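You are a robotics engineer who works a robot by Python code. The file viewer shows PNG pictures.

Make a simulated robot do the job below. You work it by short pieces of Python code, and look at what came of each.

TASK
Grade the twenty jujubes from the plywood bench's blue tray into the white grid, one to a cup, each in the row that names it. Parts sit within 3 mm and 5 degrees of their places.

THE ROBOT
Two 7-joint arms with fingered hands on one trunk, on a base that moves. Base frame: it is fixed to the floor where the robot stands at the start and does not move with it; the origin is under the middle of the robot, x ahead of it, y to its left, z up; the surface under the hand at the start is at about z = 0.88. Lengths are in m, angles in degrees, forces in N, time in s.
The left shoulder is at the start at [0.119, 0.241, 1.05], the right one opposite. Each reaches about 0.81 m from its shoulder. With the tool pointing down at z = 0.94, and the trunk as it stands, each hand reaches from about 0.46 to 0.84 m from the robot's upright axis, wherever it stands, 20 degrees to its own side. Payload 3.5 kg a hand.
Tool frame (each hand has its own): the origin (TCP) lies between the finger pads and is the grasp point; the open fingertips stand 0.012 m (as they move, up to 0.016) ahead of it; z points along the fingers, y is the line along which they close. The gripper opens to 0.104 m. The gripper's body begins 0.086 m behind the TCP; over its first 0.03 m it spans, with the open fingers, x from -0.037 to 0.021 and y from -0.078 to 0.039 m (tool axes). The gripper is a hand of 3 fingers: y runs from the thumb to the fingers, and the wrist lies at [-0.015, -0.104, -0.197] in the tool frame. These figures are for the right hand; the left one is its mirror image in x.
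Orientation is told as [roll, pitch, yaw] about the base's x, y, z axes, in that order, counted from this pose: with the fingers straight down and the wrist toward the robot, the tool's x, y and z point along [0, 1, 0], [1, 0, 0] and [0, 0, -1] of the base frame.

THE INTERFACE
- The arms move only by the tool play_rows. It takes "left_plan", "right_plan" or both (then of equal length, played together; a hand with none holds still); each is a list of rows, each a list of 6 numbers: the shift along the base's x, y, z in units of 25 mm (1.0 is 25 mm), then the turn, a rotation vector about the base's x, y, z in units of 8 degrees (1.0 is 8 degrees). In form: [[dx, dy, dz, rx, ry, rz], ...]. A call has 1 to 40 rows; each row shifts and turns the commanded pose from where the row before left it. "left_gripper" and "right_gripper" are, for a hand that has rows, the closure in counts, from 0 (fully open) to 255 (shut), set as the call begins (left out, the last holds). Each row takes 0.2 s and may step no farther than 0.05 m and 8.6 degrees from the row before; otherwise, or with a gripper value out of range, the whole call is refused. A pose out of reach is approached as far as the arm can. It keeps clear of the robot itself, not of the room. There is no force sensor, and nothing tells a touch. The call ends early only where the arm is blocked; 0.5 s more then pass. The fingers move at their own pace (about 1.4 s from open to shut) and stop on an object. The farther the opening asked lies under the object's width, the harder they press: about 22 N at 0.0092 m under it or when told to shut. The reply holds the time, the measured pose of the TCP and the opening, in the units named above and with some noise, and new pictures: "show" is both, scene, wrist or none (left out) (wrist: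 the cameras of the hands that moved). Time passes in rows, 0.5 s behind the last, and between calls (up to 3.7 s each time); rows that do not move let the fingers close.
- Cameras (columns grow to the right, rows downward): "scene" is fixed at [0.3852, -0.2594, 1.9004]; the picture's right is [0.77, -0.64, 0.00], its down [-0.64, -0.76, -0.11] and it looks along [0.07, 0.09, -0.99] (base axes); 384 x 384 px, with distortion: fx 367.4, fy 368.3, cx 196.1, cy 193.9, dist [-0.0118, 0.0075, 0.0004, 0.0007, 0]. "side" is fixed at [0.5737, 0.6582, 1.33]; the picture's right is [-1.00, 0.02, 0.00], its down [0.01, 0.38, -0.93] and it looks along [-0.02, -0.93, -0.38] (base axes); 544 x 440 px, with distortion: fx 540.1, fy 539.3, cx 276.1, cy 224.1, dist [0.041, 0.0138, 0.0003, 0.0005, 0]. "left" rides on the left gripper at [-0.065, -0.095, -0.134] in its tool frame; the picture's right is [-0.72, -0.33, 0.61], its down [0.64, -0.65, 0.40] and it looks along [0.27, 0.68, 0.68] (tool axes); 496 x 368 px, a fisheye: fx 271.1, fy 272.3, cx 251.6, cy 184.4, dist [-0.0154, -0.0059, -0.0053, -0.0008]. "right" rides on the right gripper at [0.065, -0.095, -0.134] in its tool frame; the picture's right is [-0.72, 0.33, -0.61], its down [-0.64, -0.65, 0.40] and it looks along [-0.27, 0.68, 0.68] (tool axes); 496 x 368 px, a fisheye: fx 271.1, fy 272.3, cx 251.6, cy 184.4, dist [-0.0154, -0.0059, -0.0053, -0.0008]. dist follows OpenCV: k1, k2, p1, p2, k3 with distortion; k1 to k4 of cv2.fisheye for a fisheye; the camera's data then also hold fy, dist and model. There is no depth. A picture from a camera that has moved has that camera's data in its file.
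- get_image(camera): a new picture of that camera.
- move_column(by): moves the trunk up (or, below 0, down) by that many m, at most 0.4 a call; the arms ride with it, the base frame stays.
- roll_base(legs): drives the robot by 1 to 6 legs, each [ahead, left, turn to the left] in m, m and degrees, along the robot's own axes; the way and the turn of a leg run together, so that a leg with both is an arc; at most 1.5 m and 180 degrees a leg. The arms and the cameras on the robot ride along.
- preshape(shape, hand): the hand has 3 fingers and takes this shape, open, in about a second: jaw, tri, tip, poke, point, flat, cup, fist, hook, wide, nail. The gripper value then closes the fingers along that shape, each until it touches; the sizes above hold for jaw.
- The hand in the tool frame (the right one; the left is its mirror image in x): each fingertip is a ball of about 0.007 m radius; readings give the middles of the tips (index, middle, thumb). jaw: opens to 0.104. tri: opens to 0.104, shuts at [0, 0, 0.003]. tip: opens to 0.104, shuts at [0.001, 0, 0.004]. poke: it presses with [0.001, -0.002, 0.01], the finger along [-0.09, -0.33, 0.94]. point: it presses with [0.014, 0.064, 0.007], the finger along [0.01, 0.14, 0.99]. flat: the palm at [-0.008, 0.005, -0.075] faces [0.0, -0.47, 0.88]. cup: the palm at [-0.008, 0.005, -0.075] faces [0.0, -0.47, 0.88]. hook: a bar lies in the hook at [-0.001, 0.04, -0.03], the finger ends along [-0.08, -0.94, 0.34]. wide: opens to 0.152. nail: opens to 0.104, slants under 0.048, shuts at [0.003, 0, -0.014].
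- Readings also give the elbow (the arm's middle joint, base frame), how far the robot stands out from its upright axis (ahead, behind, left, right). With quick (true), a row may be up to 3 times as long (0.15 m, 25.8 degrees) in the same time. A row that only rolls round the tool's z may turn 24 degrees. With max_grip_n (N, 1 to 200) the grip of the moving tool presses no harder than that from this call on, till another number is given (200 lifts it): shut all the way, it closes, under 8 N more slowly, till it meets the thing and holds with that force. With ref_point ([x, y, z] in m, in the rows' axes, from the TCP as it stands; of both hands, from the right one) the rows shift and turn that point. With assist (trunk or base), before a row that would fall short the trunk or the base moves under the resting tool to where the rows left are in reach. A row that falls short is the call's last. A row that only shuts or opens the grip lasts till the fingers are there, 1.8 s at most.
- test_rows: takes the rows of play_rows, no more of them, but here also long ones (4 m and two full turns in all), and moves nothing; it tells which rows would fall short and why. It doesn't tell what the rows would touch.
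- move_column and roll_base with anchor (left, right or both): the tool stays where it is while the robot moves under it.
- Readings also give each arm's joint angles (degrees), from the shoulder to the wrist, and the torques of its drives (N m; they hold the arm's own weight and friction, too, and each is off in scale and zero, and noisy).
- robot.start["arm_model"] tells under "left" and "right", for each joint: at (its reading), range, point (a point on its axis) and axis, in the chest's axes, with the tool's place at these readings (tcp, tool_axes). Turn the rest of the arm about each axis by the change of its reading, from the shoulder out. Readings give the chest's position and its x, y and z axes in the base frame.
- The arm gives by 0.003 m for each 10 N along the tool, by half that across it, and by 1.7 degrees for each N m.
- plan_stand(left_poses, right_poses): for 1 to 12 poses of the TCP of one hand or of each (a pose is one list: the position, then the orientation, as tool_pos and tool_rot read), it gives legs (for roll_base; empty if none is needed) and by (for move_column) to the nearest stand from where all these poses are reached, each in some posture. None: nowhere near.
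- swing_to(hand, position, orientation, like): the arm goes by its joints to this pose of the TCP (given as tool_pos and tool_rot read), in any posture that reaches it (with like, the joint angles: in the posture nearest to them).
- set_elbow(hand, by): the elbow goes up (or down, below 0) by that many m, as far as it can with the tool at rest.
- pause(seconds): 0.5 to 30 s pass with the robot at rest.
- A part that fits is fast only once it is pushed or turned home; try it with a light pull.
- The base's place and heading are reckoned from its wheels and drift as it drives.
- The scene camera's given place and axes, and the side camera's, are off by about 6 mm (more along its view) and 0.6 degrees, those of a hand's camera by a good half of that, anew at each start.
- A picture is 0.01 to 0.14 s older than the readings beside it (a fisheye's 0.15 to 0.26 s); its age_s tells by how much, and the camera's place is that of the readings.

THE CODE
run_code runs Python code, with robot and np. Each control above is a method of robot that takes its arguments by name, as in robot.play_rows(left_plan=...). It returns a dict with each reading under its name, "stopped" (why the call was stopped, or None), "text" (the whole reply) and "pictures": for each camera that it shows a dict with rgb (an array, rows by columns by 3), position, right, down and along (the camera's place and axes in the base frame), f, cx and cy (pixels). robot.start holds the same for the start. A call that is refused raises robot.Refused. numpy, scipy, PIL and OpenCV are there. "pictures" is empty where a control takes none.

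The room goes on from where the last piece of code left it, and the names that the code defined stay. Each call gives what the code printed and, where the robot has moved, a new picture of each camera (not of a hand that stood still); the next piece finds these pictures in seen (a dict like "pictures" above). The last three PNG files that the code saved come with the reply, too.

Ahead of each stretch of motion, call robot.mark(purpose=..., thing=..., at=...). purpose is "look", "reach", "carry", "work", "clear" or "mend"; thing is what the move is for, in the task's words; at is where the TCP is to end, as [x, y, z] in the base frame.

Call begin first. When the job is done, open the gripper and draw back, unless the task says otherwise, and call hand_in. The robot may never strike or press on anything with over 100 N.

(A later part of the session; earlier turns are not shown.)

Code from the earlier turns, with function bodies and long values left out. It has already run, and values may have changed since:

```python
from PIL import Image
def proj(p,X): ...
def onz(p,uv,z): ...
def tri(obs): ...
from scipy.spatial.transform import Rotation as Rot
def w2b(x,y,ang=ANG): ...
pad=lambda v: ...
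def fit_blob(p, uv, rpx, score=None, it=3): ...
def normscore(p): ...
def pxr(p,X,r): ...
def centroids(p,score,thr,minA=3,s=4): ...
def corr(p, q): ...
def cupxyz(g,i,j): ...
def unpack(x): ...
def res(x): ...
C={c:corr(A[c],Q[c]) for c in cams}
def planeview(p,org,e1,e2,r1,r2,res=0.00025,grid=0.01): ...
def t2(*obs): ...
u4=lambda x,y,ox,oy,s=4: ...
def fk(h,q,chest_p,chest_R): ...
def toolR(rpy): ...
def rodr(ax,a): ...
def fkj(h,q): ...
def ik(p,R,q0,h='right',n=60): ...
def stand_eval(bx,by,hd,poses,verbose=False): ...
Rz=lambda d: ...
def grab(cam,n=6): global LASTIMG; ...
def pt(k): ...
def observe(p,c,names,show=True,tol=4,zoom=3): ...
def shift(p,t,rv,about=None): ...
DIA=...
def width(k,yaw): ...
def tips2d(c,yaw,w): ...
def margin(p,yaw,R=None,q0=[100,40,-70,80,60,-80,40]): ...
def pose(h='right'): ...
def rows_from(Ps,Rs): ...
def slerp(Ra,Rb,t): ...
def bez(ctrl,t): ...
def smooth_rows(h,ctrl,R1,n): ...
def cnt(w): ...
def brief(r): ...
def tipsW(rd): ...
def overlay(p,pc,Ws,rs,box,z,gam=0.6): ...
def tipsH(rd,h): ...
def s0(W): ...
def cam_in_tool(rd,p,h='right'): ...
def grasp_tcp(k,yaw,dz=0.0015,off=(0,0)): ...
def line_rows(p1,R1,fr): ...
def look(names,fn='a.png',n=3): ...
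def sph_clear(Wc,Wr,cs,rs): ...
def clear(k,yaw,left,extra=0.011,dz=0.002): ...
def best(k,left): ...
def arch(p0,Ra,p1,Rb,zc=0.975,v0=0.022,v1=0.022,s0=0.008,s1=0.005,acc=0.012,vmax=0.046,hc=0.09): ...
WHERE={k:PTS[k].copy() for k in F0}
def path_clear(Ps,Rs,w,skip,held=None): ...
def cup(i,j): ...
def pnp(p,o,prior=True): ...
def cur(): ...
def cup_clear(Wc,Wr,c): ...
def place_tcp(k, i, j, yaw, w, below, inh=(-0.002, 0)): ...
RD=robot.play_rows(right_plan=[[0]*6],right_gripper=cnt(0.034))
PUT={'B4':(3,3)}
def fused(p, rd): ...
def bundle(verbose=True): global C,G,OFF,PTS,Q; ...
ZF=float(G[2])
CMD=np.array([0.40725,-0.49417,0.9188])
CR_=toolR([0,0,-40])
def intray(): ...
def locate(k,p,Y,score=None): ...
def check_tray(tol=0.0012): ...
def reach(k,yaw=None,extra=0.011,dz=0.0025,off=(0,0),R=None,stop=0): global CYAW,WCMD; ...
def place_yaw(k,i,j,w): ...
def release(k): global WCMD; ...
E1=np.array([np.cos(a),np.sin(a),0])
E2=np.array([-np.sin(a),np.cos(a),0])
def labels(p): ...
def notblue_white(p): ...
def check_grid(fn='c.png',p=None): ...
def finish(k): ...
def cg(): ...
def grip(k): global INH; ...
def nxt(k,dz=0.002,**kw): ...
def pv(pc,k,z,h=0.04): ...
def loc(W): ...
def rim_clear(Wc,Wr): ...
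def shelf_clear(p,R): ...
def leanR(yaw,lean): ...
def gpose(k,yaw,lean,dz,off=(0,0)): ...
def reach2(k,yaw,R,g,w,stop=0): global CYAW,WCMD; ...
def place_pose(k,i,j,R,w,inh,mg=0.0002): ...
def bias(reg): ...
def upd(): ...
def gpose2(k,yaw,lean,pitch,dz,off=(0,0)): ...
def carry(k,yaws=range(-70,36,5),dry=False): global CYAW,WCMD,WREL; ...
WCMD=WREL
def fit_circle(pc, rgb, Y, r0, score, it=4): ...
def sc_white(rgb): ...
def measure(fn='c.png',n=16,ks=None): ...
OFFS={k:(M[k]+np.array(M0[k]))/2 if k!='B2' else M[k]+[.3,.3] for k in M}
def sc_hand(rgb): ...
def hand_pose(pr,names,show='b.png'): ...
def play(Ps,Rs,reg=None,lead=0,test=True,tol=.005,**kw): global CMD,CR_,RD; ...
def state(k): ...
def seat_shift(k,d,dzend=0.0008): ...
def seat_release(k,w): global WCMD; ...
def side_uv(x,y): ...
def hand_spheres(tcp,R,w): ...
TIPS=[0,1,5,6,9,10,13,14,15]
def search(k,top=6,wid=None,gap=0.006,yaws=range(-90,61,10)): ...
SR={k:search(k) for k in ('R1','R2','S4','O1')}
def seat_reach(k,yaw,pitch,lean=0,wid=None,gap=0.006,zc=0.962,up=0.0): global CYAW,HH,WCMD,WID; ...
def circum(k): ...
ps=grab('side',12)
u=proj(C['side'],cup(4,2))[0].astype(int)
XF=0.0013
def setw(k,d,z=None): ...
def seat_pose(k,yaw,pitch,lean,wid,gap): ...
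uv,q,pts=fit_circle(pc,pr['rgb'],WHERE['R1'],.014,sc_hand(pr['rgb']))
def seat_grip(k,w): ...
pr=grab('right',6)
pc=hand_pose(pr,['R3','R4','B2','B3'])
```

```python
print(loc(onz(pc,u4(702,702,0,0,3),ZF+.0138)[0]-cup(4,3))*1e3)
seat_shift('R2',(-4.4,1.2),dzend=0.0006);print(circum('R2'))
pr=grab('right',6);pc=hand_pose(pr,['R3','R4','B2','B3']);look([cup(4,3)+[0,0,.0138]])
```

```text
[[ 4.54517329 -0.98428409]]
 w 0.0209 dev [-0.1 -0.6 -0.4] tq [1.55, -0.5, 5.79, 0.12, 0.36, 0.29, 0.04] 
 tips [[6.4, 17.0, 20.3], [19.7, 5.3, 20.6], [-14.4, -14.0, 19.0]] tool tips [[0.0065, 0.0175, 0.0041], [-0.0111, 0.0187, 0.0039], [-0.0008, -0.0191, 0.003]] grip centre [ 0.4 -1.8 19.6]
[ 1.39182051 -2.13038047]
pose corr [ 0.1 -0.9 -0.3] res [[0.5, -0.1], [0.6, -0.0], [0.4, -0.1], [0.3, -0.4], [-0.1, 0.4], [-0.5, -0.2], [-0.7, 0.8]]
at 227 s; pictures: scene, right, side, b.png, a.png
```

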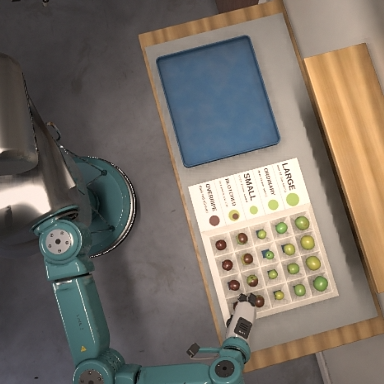

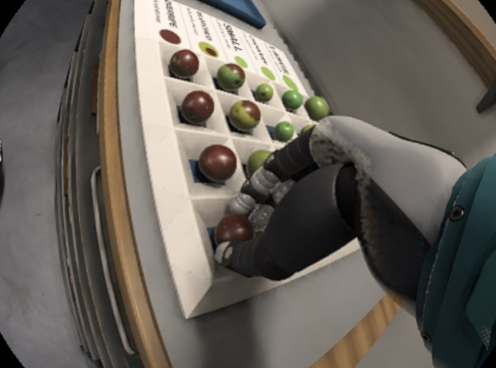

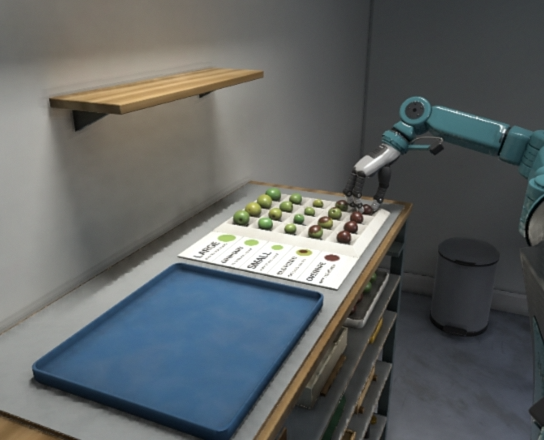

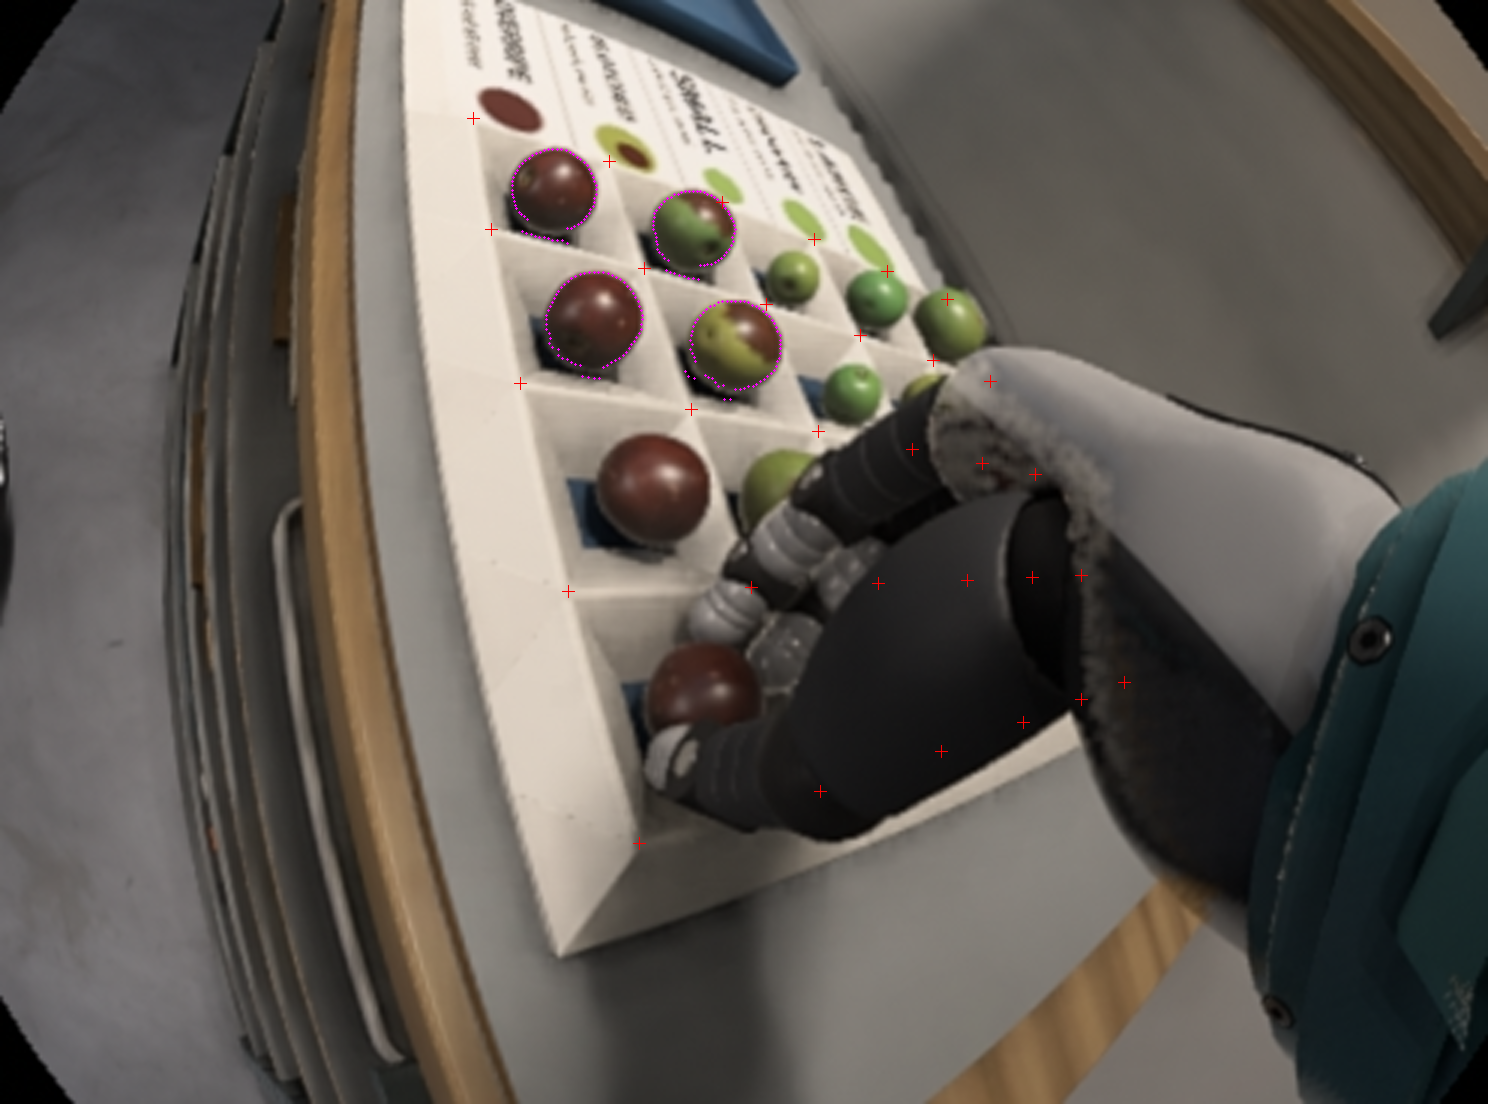

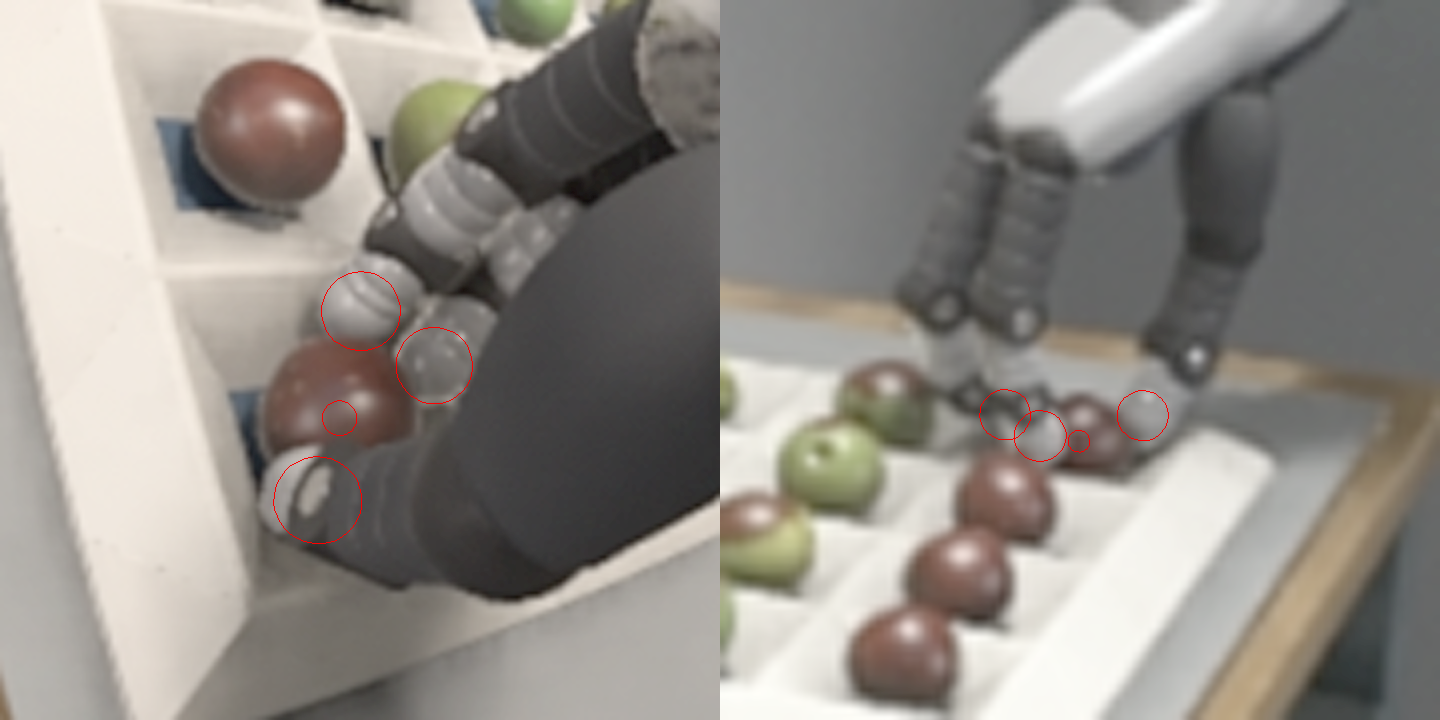

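```python
print(loc(onz(pc,u4(703,701,0,0,3),ZF+.0138)[0]-cup(4,3))*1e3)
seat_release('R2',0.0275)
pr=grab('right',6);pc=hand_pose(pr,['R3','R4','B2','B3'])
Image.fromarray(overlay(pr,pc,[cup(4,j)+[0,0,.0138] for j in range(4)],[.0138]*4,np.array([150,90,290,290]),6)).save('a.png')
ps=grab('side',10);u=proj(C['side'],cup(4,2))[0].astype(int)
Image.fromarray(overlay(ps,C['side'],[cup(4,j)+[0,0,.0138] for j in range(4)],[.0138]*4,np.array([u[0]-35,u[1]-30,u[0]+30,u[1]+25]),14)).save('b.png')
uv,q,pts=fit_circle(pc,pr['rgb'],WHERE['R1'],.014,sc_hand(pr['rgb']));print('R1',loc(onz(pc,uv,ZF+.0138)[0]-cup(4,2))*1e3)
```

```text
[[ 0.28082644 -0.35740591]]
pose corr [-0.6 -1.  -1.9] res [[0.3, -0.2], [0.4, -0.1], [0.5, -0.1], [0.5, -0.1], [-0.0, 0.5], [-0.2, 0.3], [-0.8, -0.2], [-0.8, 0.6]]
R1 [[ 5.41352014 -0.17455436]]
at 229 s; pictures: scene, right, side, a.png, b.png
```

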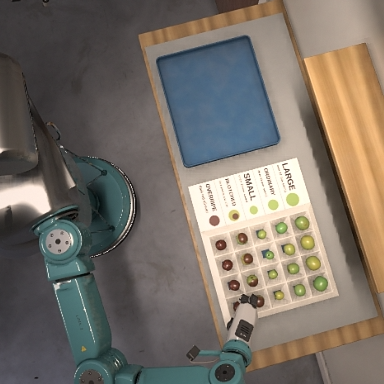

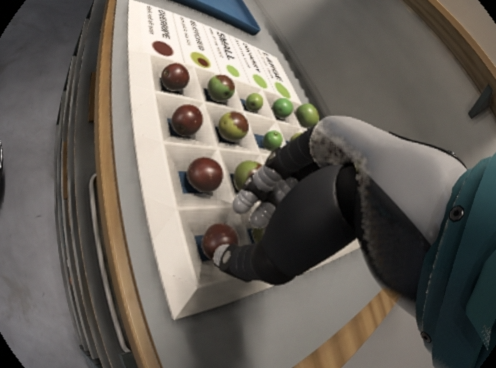

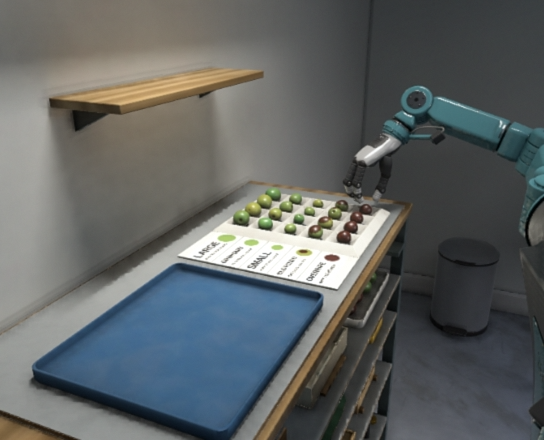

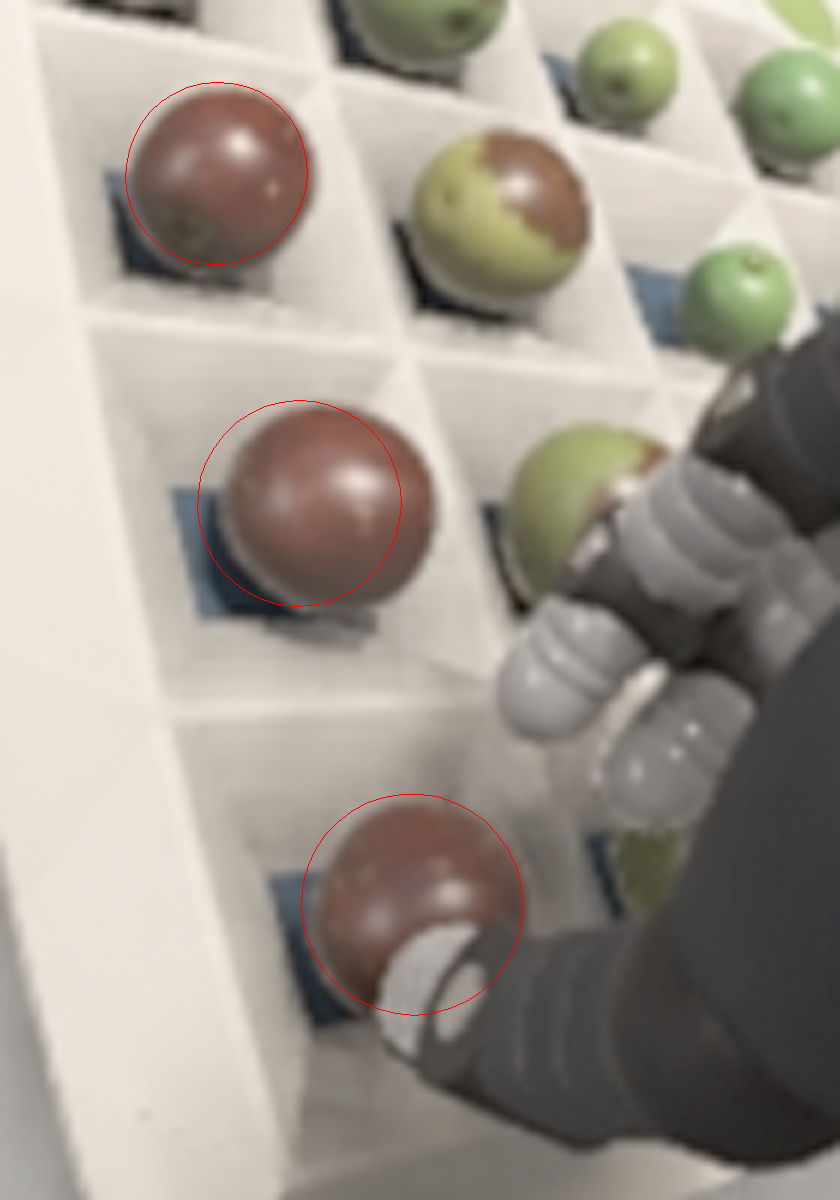

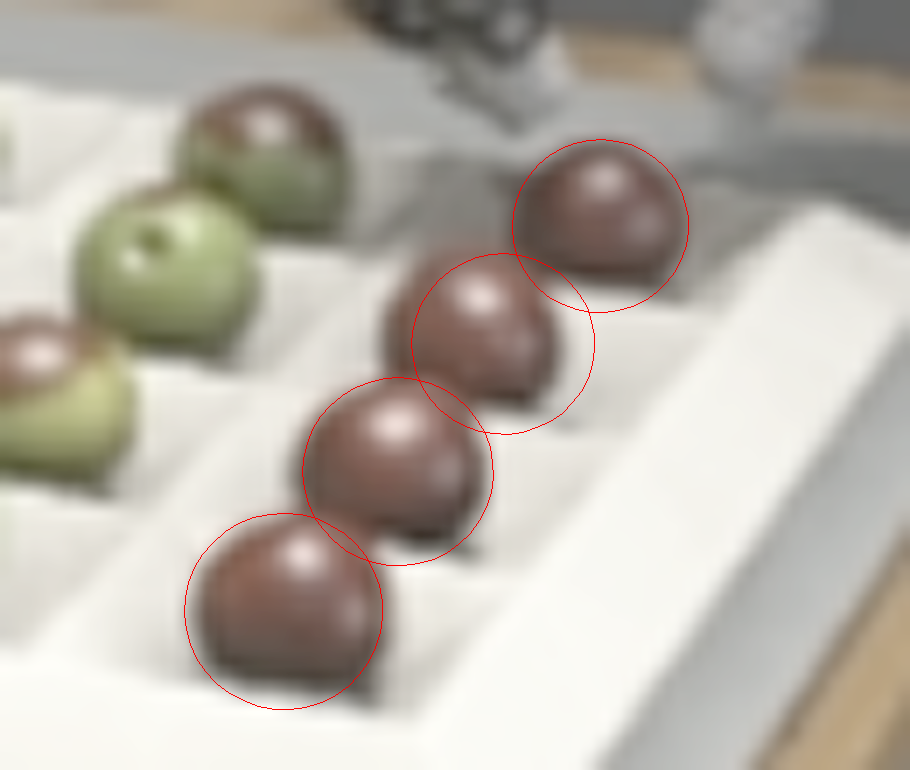

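```python
setw('R2',(0.9,-0.7));setw('R1',(4.9,0.0))
seat_reach('R1',22,-5,wid=0.0275,gap=0.0057,zc=0.955,up=0.0005)
seat_grip('R1',0.0185)
pr=grab('right',6);pc=hand_pose(pr,['R3','R4','B2','B4','S2','R2']);look([WHERE['R1']])
```

```text
R1 h 5.2 w 33.2 rows 6 clear 8.9 shelf 258 err [-0.2 -0.4  0.7]
 w 0.0328 dev [-0.2 -0.4  0.7] tq [1.12, 1.08, 4.89, 0.36, 0.27, 0.15, -0.01] 
 tips [[14.9, 20.9, 21.9], [27.0, 8.3, 21.8], [-13.4, -17.3, 18.3]] tool tips [[0.0059, 0.023, 0.0037], [-0.0115, 0.0221, 0.0038], [0.0005, -0.0244, 0.0034]] grip centre [ 5.4 -1.6 20. ]
 w 0.024 dev [ 0.3  0.1 -0.2] tq [1.41, 1.05, 5.15, -0.09, 0.09, 0.22, 0.0] 
 tips [[12.7, 18.7, 20.1], [25.8, 7.4, 20.5], [-9.8, -13.3, 19.0]] tool tips [[0.0057, 0.0193, 0.0046], [-0.0116, 0.02, 0.0043], [0.0003, -0.0194, 0.0024]] grip centre [ 5.5 -1.  19.4]
 circum [ 7.  -1.2]
pose corr [ 1.  -0.1 -0.6] res [[0.4, -0.3], [0.4, -0.2], [0.4, -0.1], [0.6, -0.2], [0.3, -0.2], [-0.2, 0.6], [0.1, 0.4], [-0.6, -0.0], [-0.4, 0.2], [-0.8, -0.4], [0.1, -0.3]]
at 231 s; pictures: scene, right, side, b.png, a.png
```

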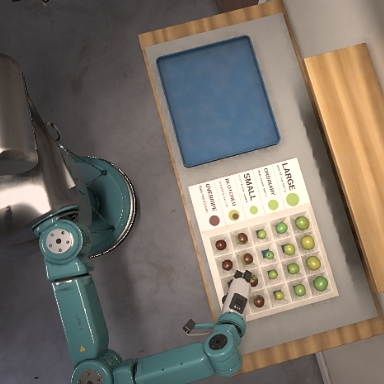

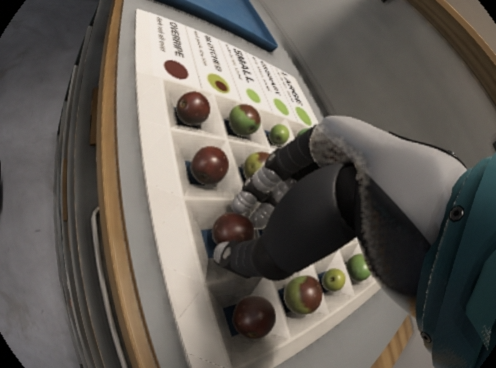

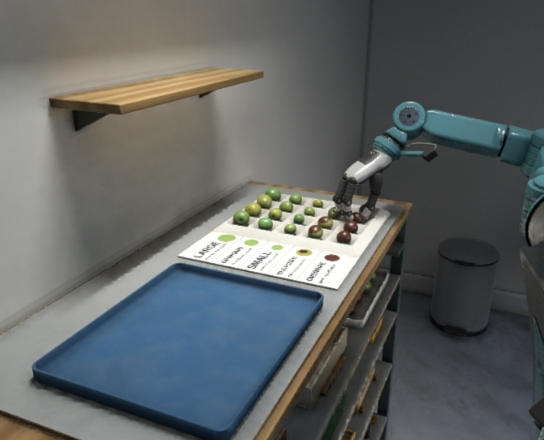

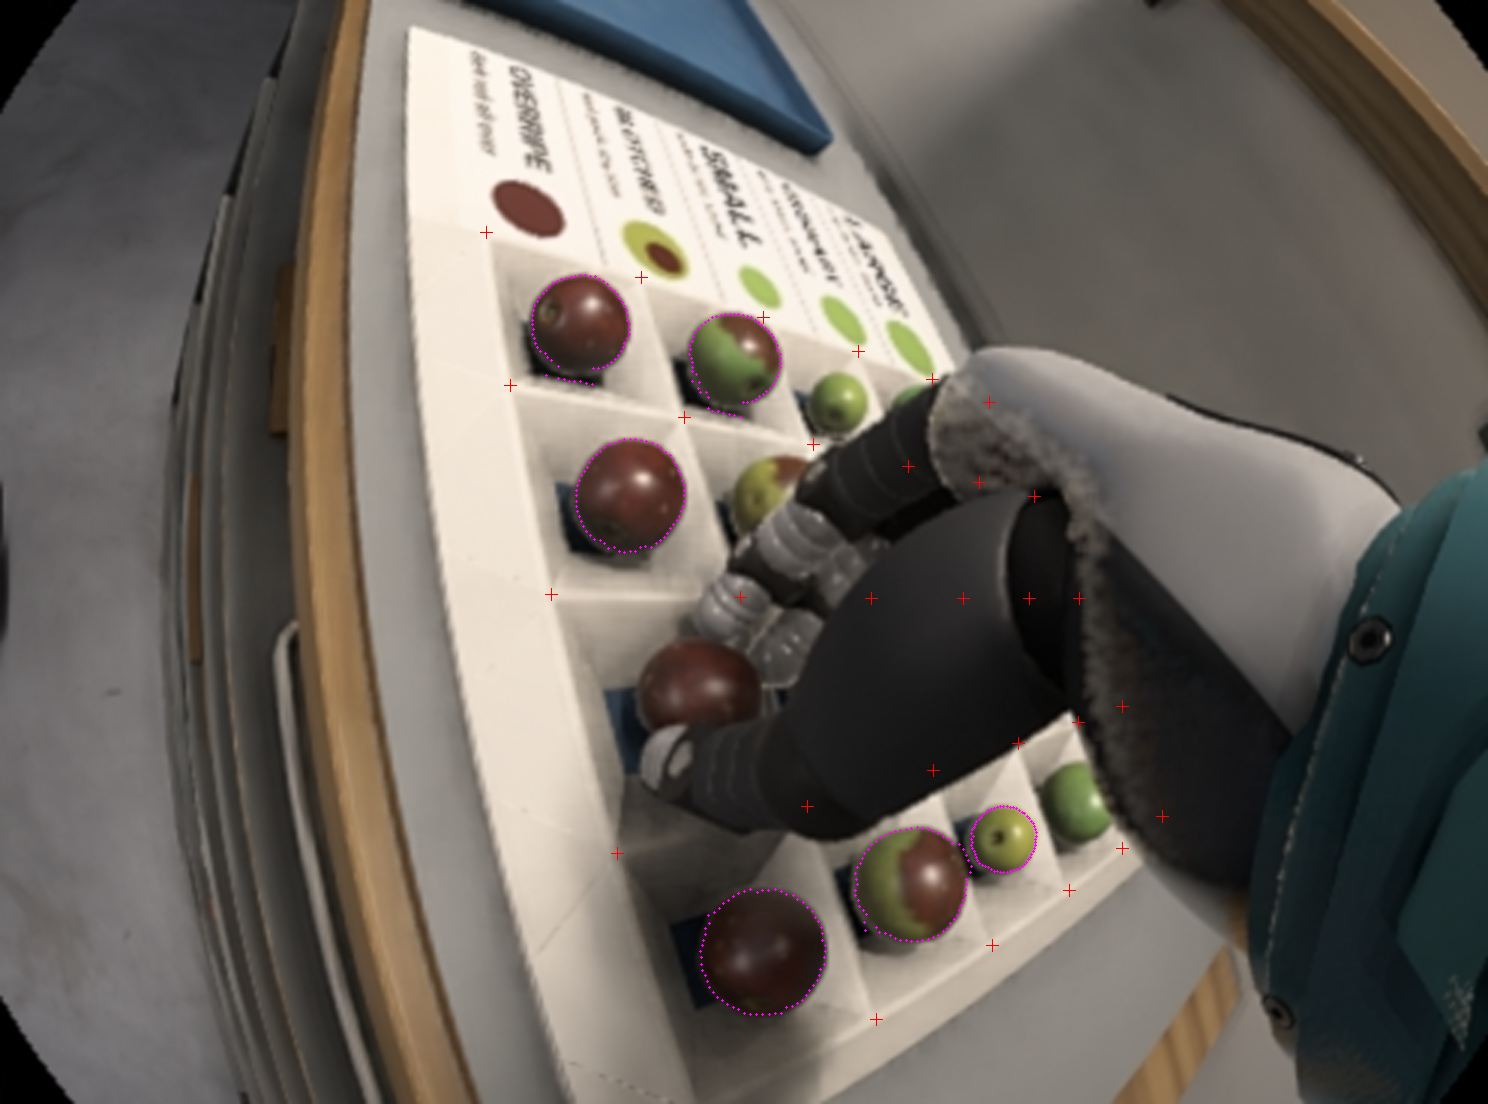

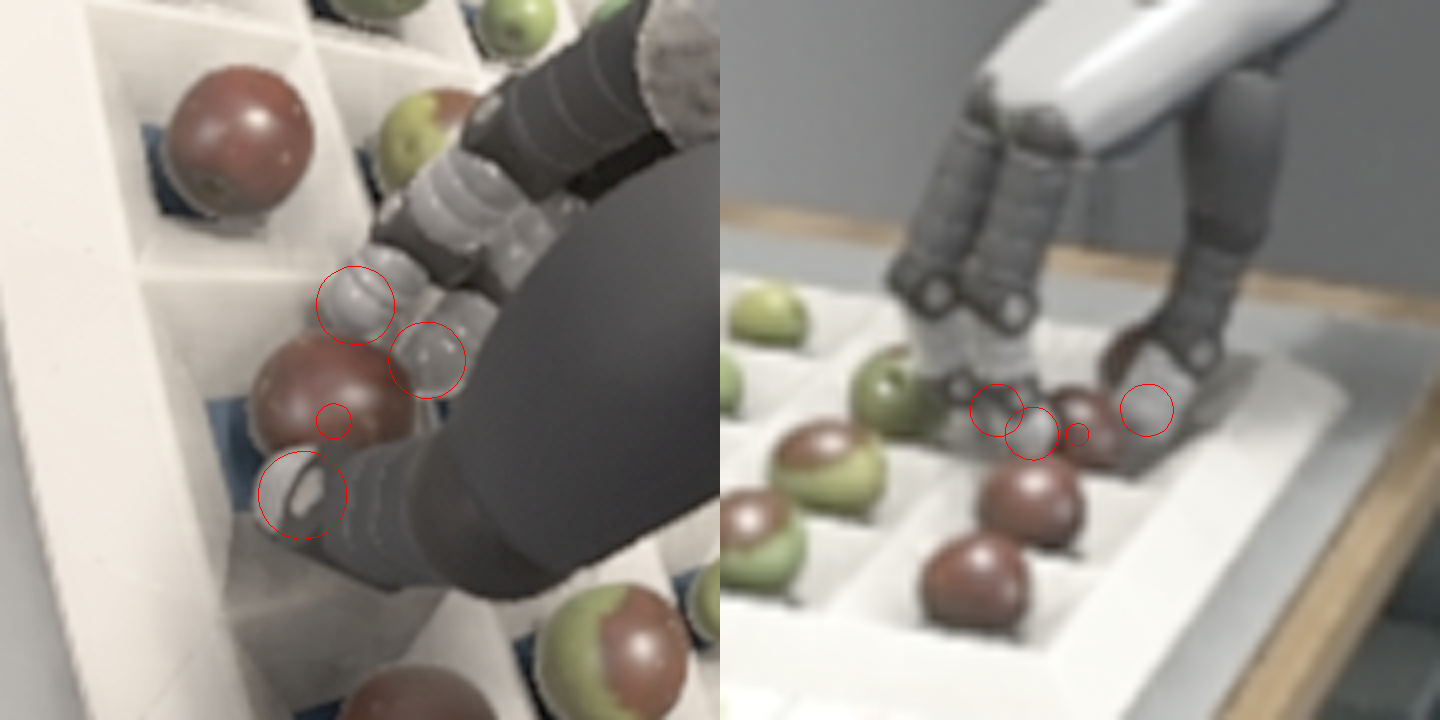

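```python
dv=loc(onz(pc,u4(700,699,0,0,3),ZF+.0138)[0]-cup(4,2))[0]*1e3;print(dv)
seat_shift('R1',-dv+[-0.6,0],dzend=0.0006);print(circum('R1'))
pr=grab('right',6);pc=hand_pose(pr,['R3','R4','B2','B4','S2','R2'])
Image.fromarray(overlay(pr,pc,[cup(4,j)+[0,0,.0138] for j in range(4)],[.0138]*4,np.array([170,130,300,350]),5)).save('a.png')
```

```text
[4.85074829 1.96970283]
 w 0.0228 dev [ 0.2  0.4 -0.8] tq [1.57, 0.57, 5.56, -0.22, 0.24, 0.22, 0.04] 
 tips [[7.0, 16.9, 20.1], [18.8, 4.9, 21.3], [-13.6, -14.5, 18.3]] tool tips [[0.0057, 0.0193, 0.0046], [-0.0111, 0.0187, 0.0034], [-0.0007, -0.0178, 0.0033]] grip centre [-0.2 -2.8 19.4]
[ 0.51668637 -1.29151884]
pose corr [ 0.3 -0.6 -1.6] res [[0.5, -0.1], [0.5, 0.0], [0.5, -0.1], [0.6, -0.1], [0.4, -0.2], [-0.1, 0.6], [0.0, 0.3], [-0.5, -0.2], [-0.6, 0.3], [-0.6, -0.3], [-0.1, -0.2]]
at 232 s; pictures: scene, right, side, b.png, a.png
```

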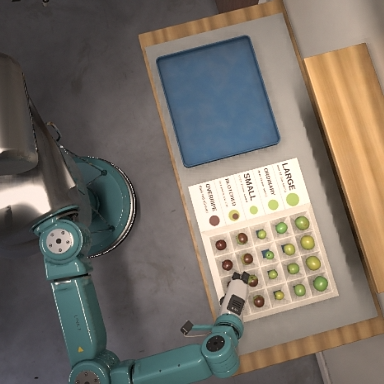

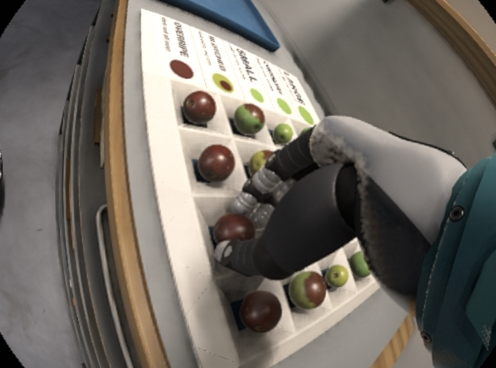

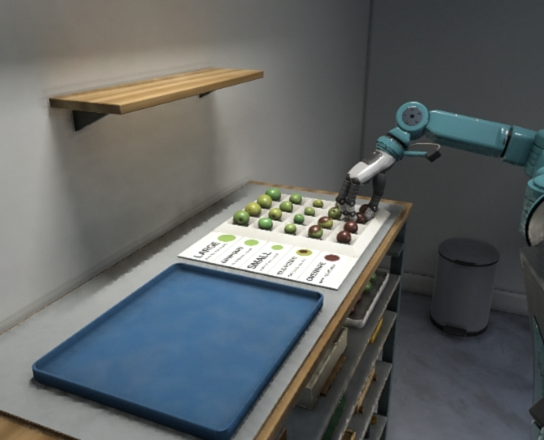

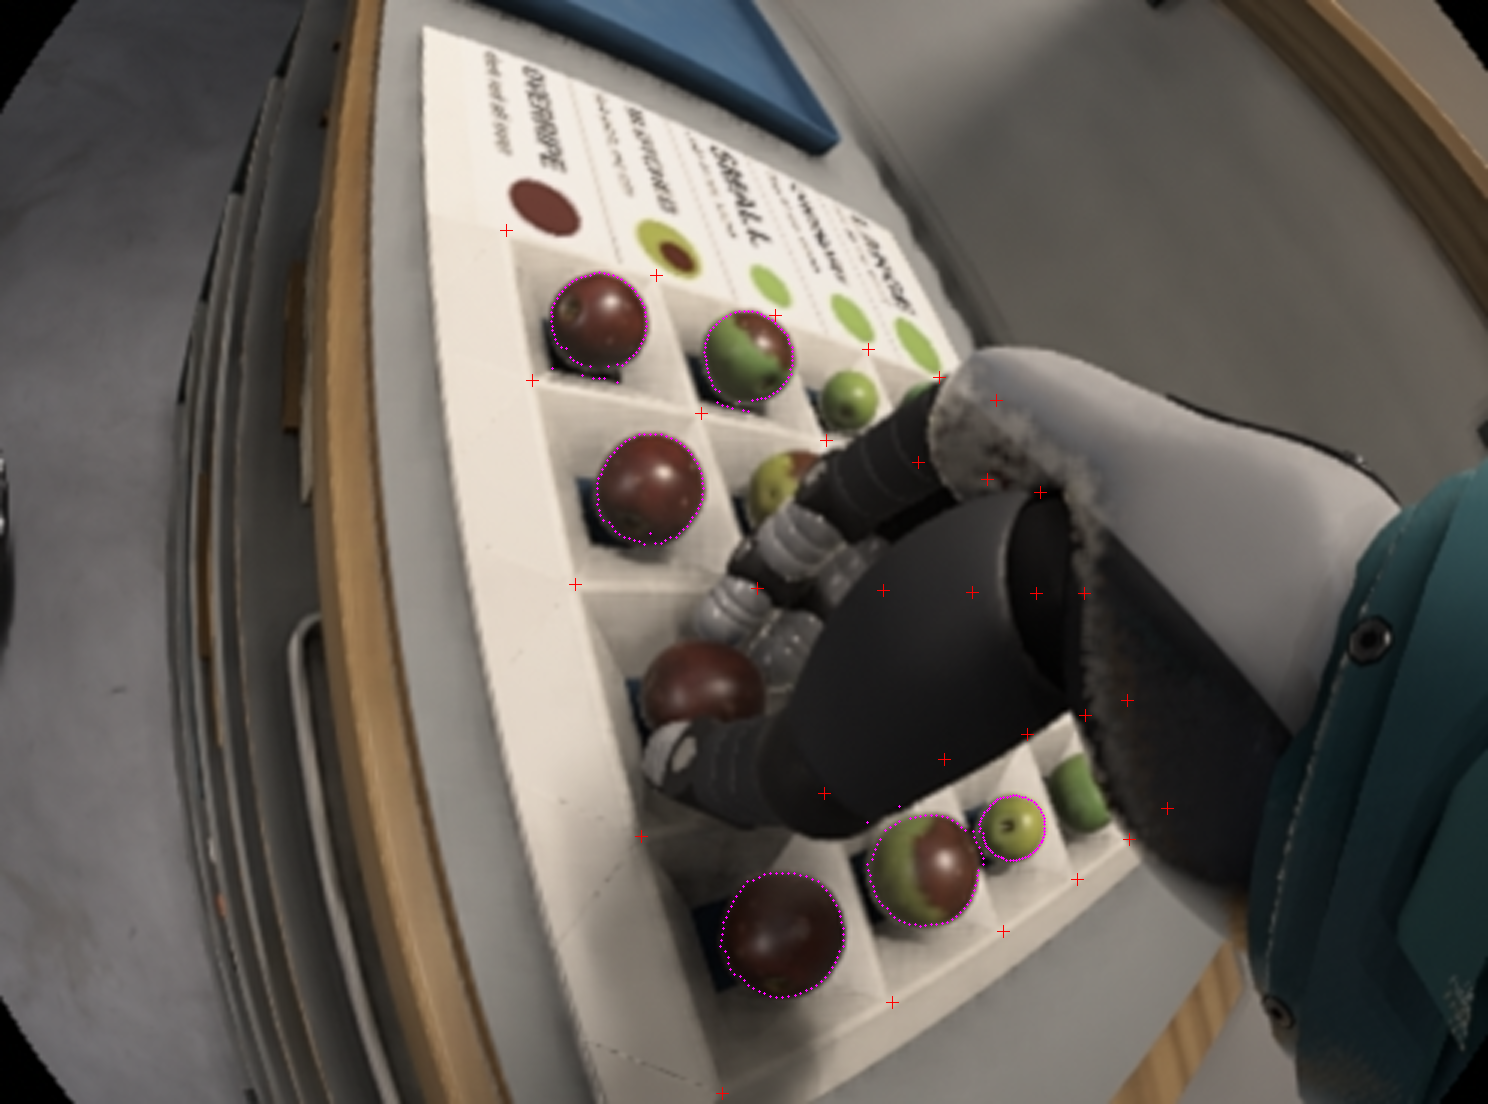

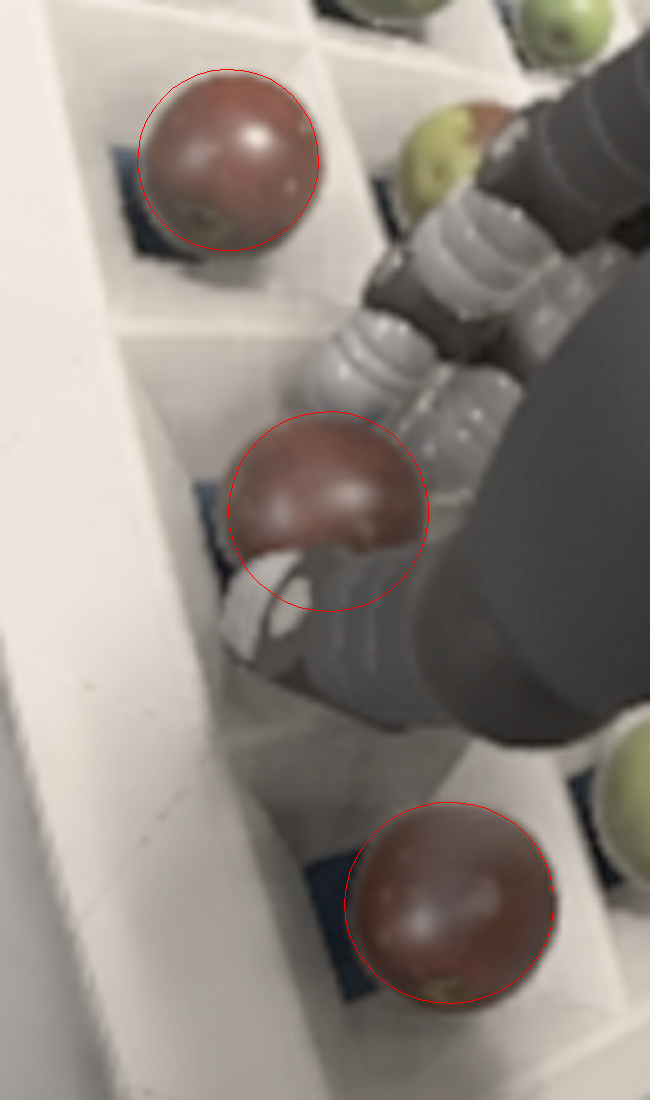

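```python
seat_release('R1',0.0278)
pr=grab('right',6);pc=hand_pose(pr,['R3','R4','B2','B4','S2','R2'])
Image.fromarray(overlay(pr,pc,[cup(4,j)+[0,0,.0138] for j in range(4)],[.0138]*4,np.array([170,130,300,350]),5)).save('c.png')
setw('S4',(6.1,-4.8),0.0118)
SR['S4']=search('S4',wid=0.0215,gap=0.006,yaws=range(-80,-44,5))
```

```text
pose corr [ 1.5 -0.4 -2.4] res [[0.6, -0.1], [0.6, 0.0], [0.5, 0.0], [0.7, -0.0], [0.5, 0.0], [-0.1, 0.8], [-0.1, 0.4], [-0.5, -0.0], [-0.3, -0.3], [-0.8, -0.3], [-0.3, -0.2]]
S4 [  6.2 -70.   -8.    0.    6.    0.1  14.4] ik 12
S4 [  6.2 -65.  -12.    0.    5.   -0.9  13.9] ik 16
S4 [  6.3 -65.   -8.    0.    6.    0.9  13.6] ik 16
S4 [  6.3 -55.   -8.    8.    5.5  -0.1  11.7] ik 29
S4 [  6.4 -60.  -12.    8.    5.   -0.6  12.7] ik 25
S4 [  6.5 -60.  -12.    0.    5.   -1.1  13.4] ik 20
at 234 s; pictures: scene, right, side, b.png, c.png
```

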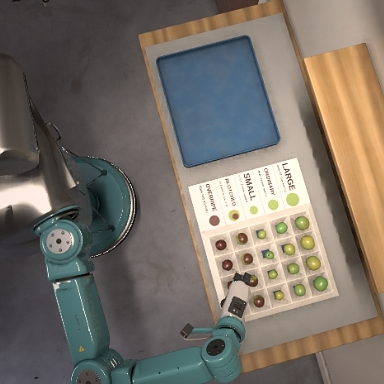

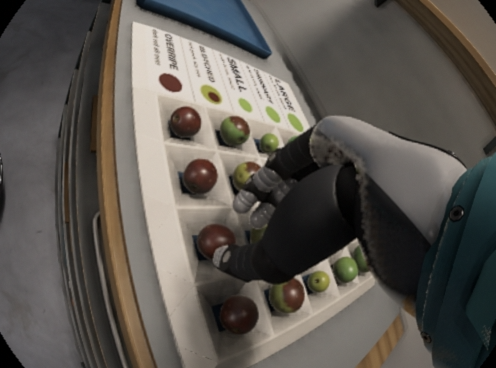

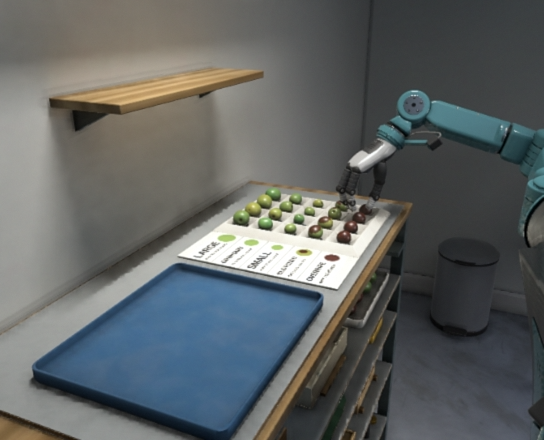

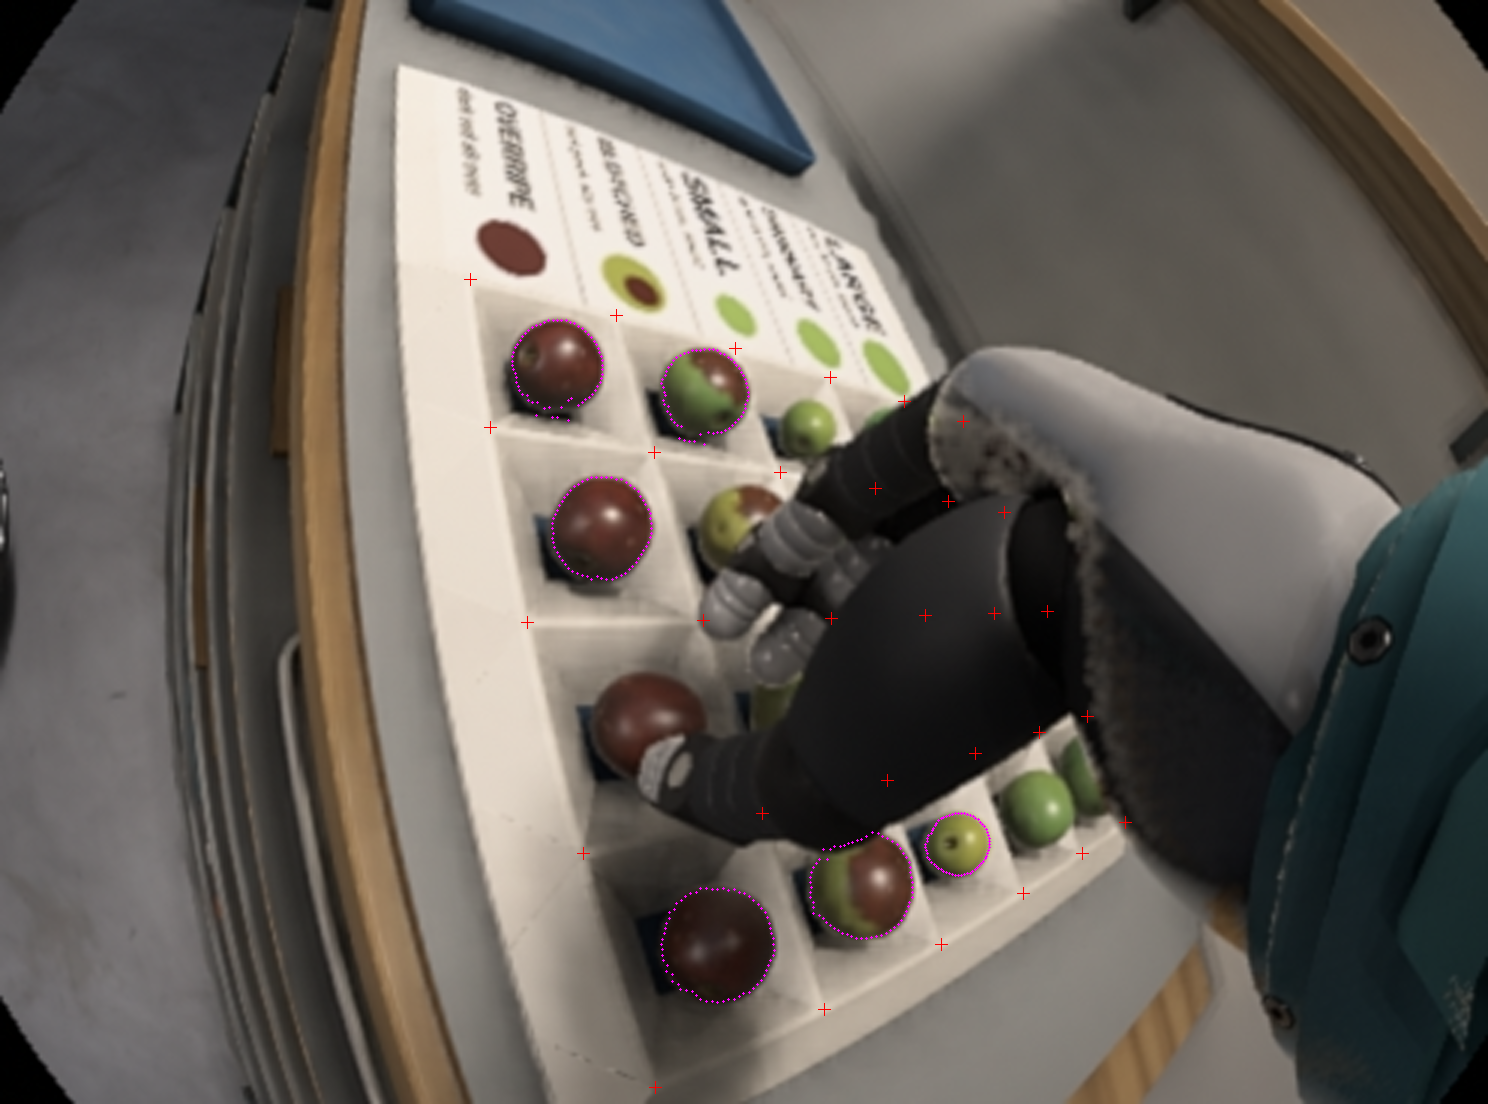

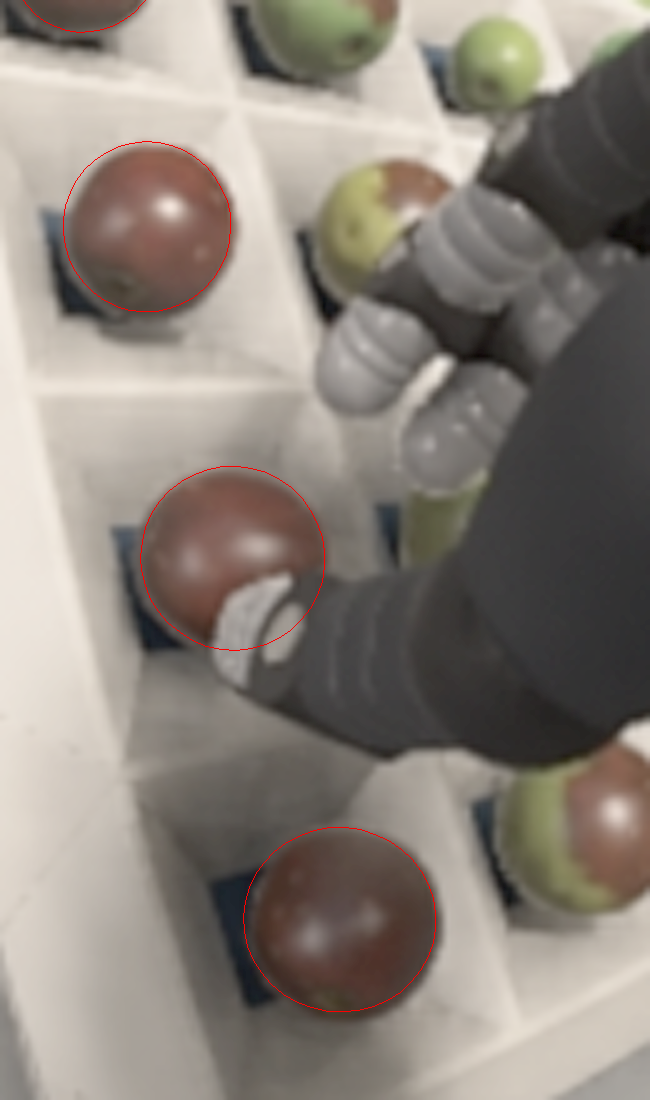

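```python
setw('R1',(0.2,-0.3))
seat_reach('S4',-65,-8,wid=0.0215,gap=0.006,zc=0.965,up=0.0005);brief(RD)
pr=grab('right',6);pc=hand_pose(pr,['O4','S3','L4','O1'])
```

```text
S4 h 5.8 w 27.8 rows 19 clear 13.4 shelf 184 err [-0.3 -0.2  1.4]
 w 0.0265 dev [-0.3 -0.2  1.4] tq [7.1, 3.17, 4.9, 0.47, -0.31, 0.02, 0.04] 
 tips [[26.1, -11.7, 21.9], [14.3, -24.7, 21.6], [-11.0, 10.4, 16.6]] tool tips [[0.0065, 0.0206, 0.0041], [-0.011, 0.0199, 0.0043], [-0.0002, -0.0223, 0.0035]] grip centre [ 4.6 -5.5 19.4]
t 237.6 stop None pos [0.5061, -0.4219, 0.9168] rot [-0.2, -7.9, -64.4] w 0.0265 elbow [0.1683, -0.38, 1.0485] q [88.6, 81.1, -62.2, 112.3, 46.8, -94.3, 78.7]
pose corr [-0.2 -0.3 -1.1] res [[0.2, -1.5], [0.3, -1.3], [0.4, -0.9], [-0.1, 1.5], [-1.4, 1.1], [0.2, 0.3], [0.0, 1.3]]
at 238 s; pictures: scene, right, side, a.png, b.png
```

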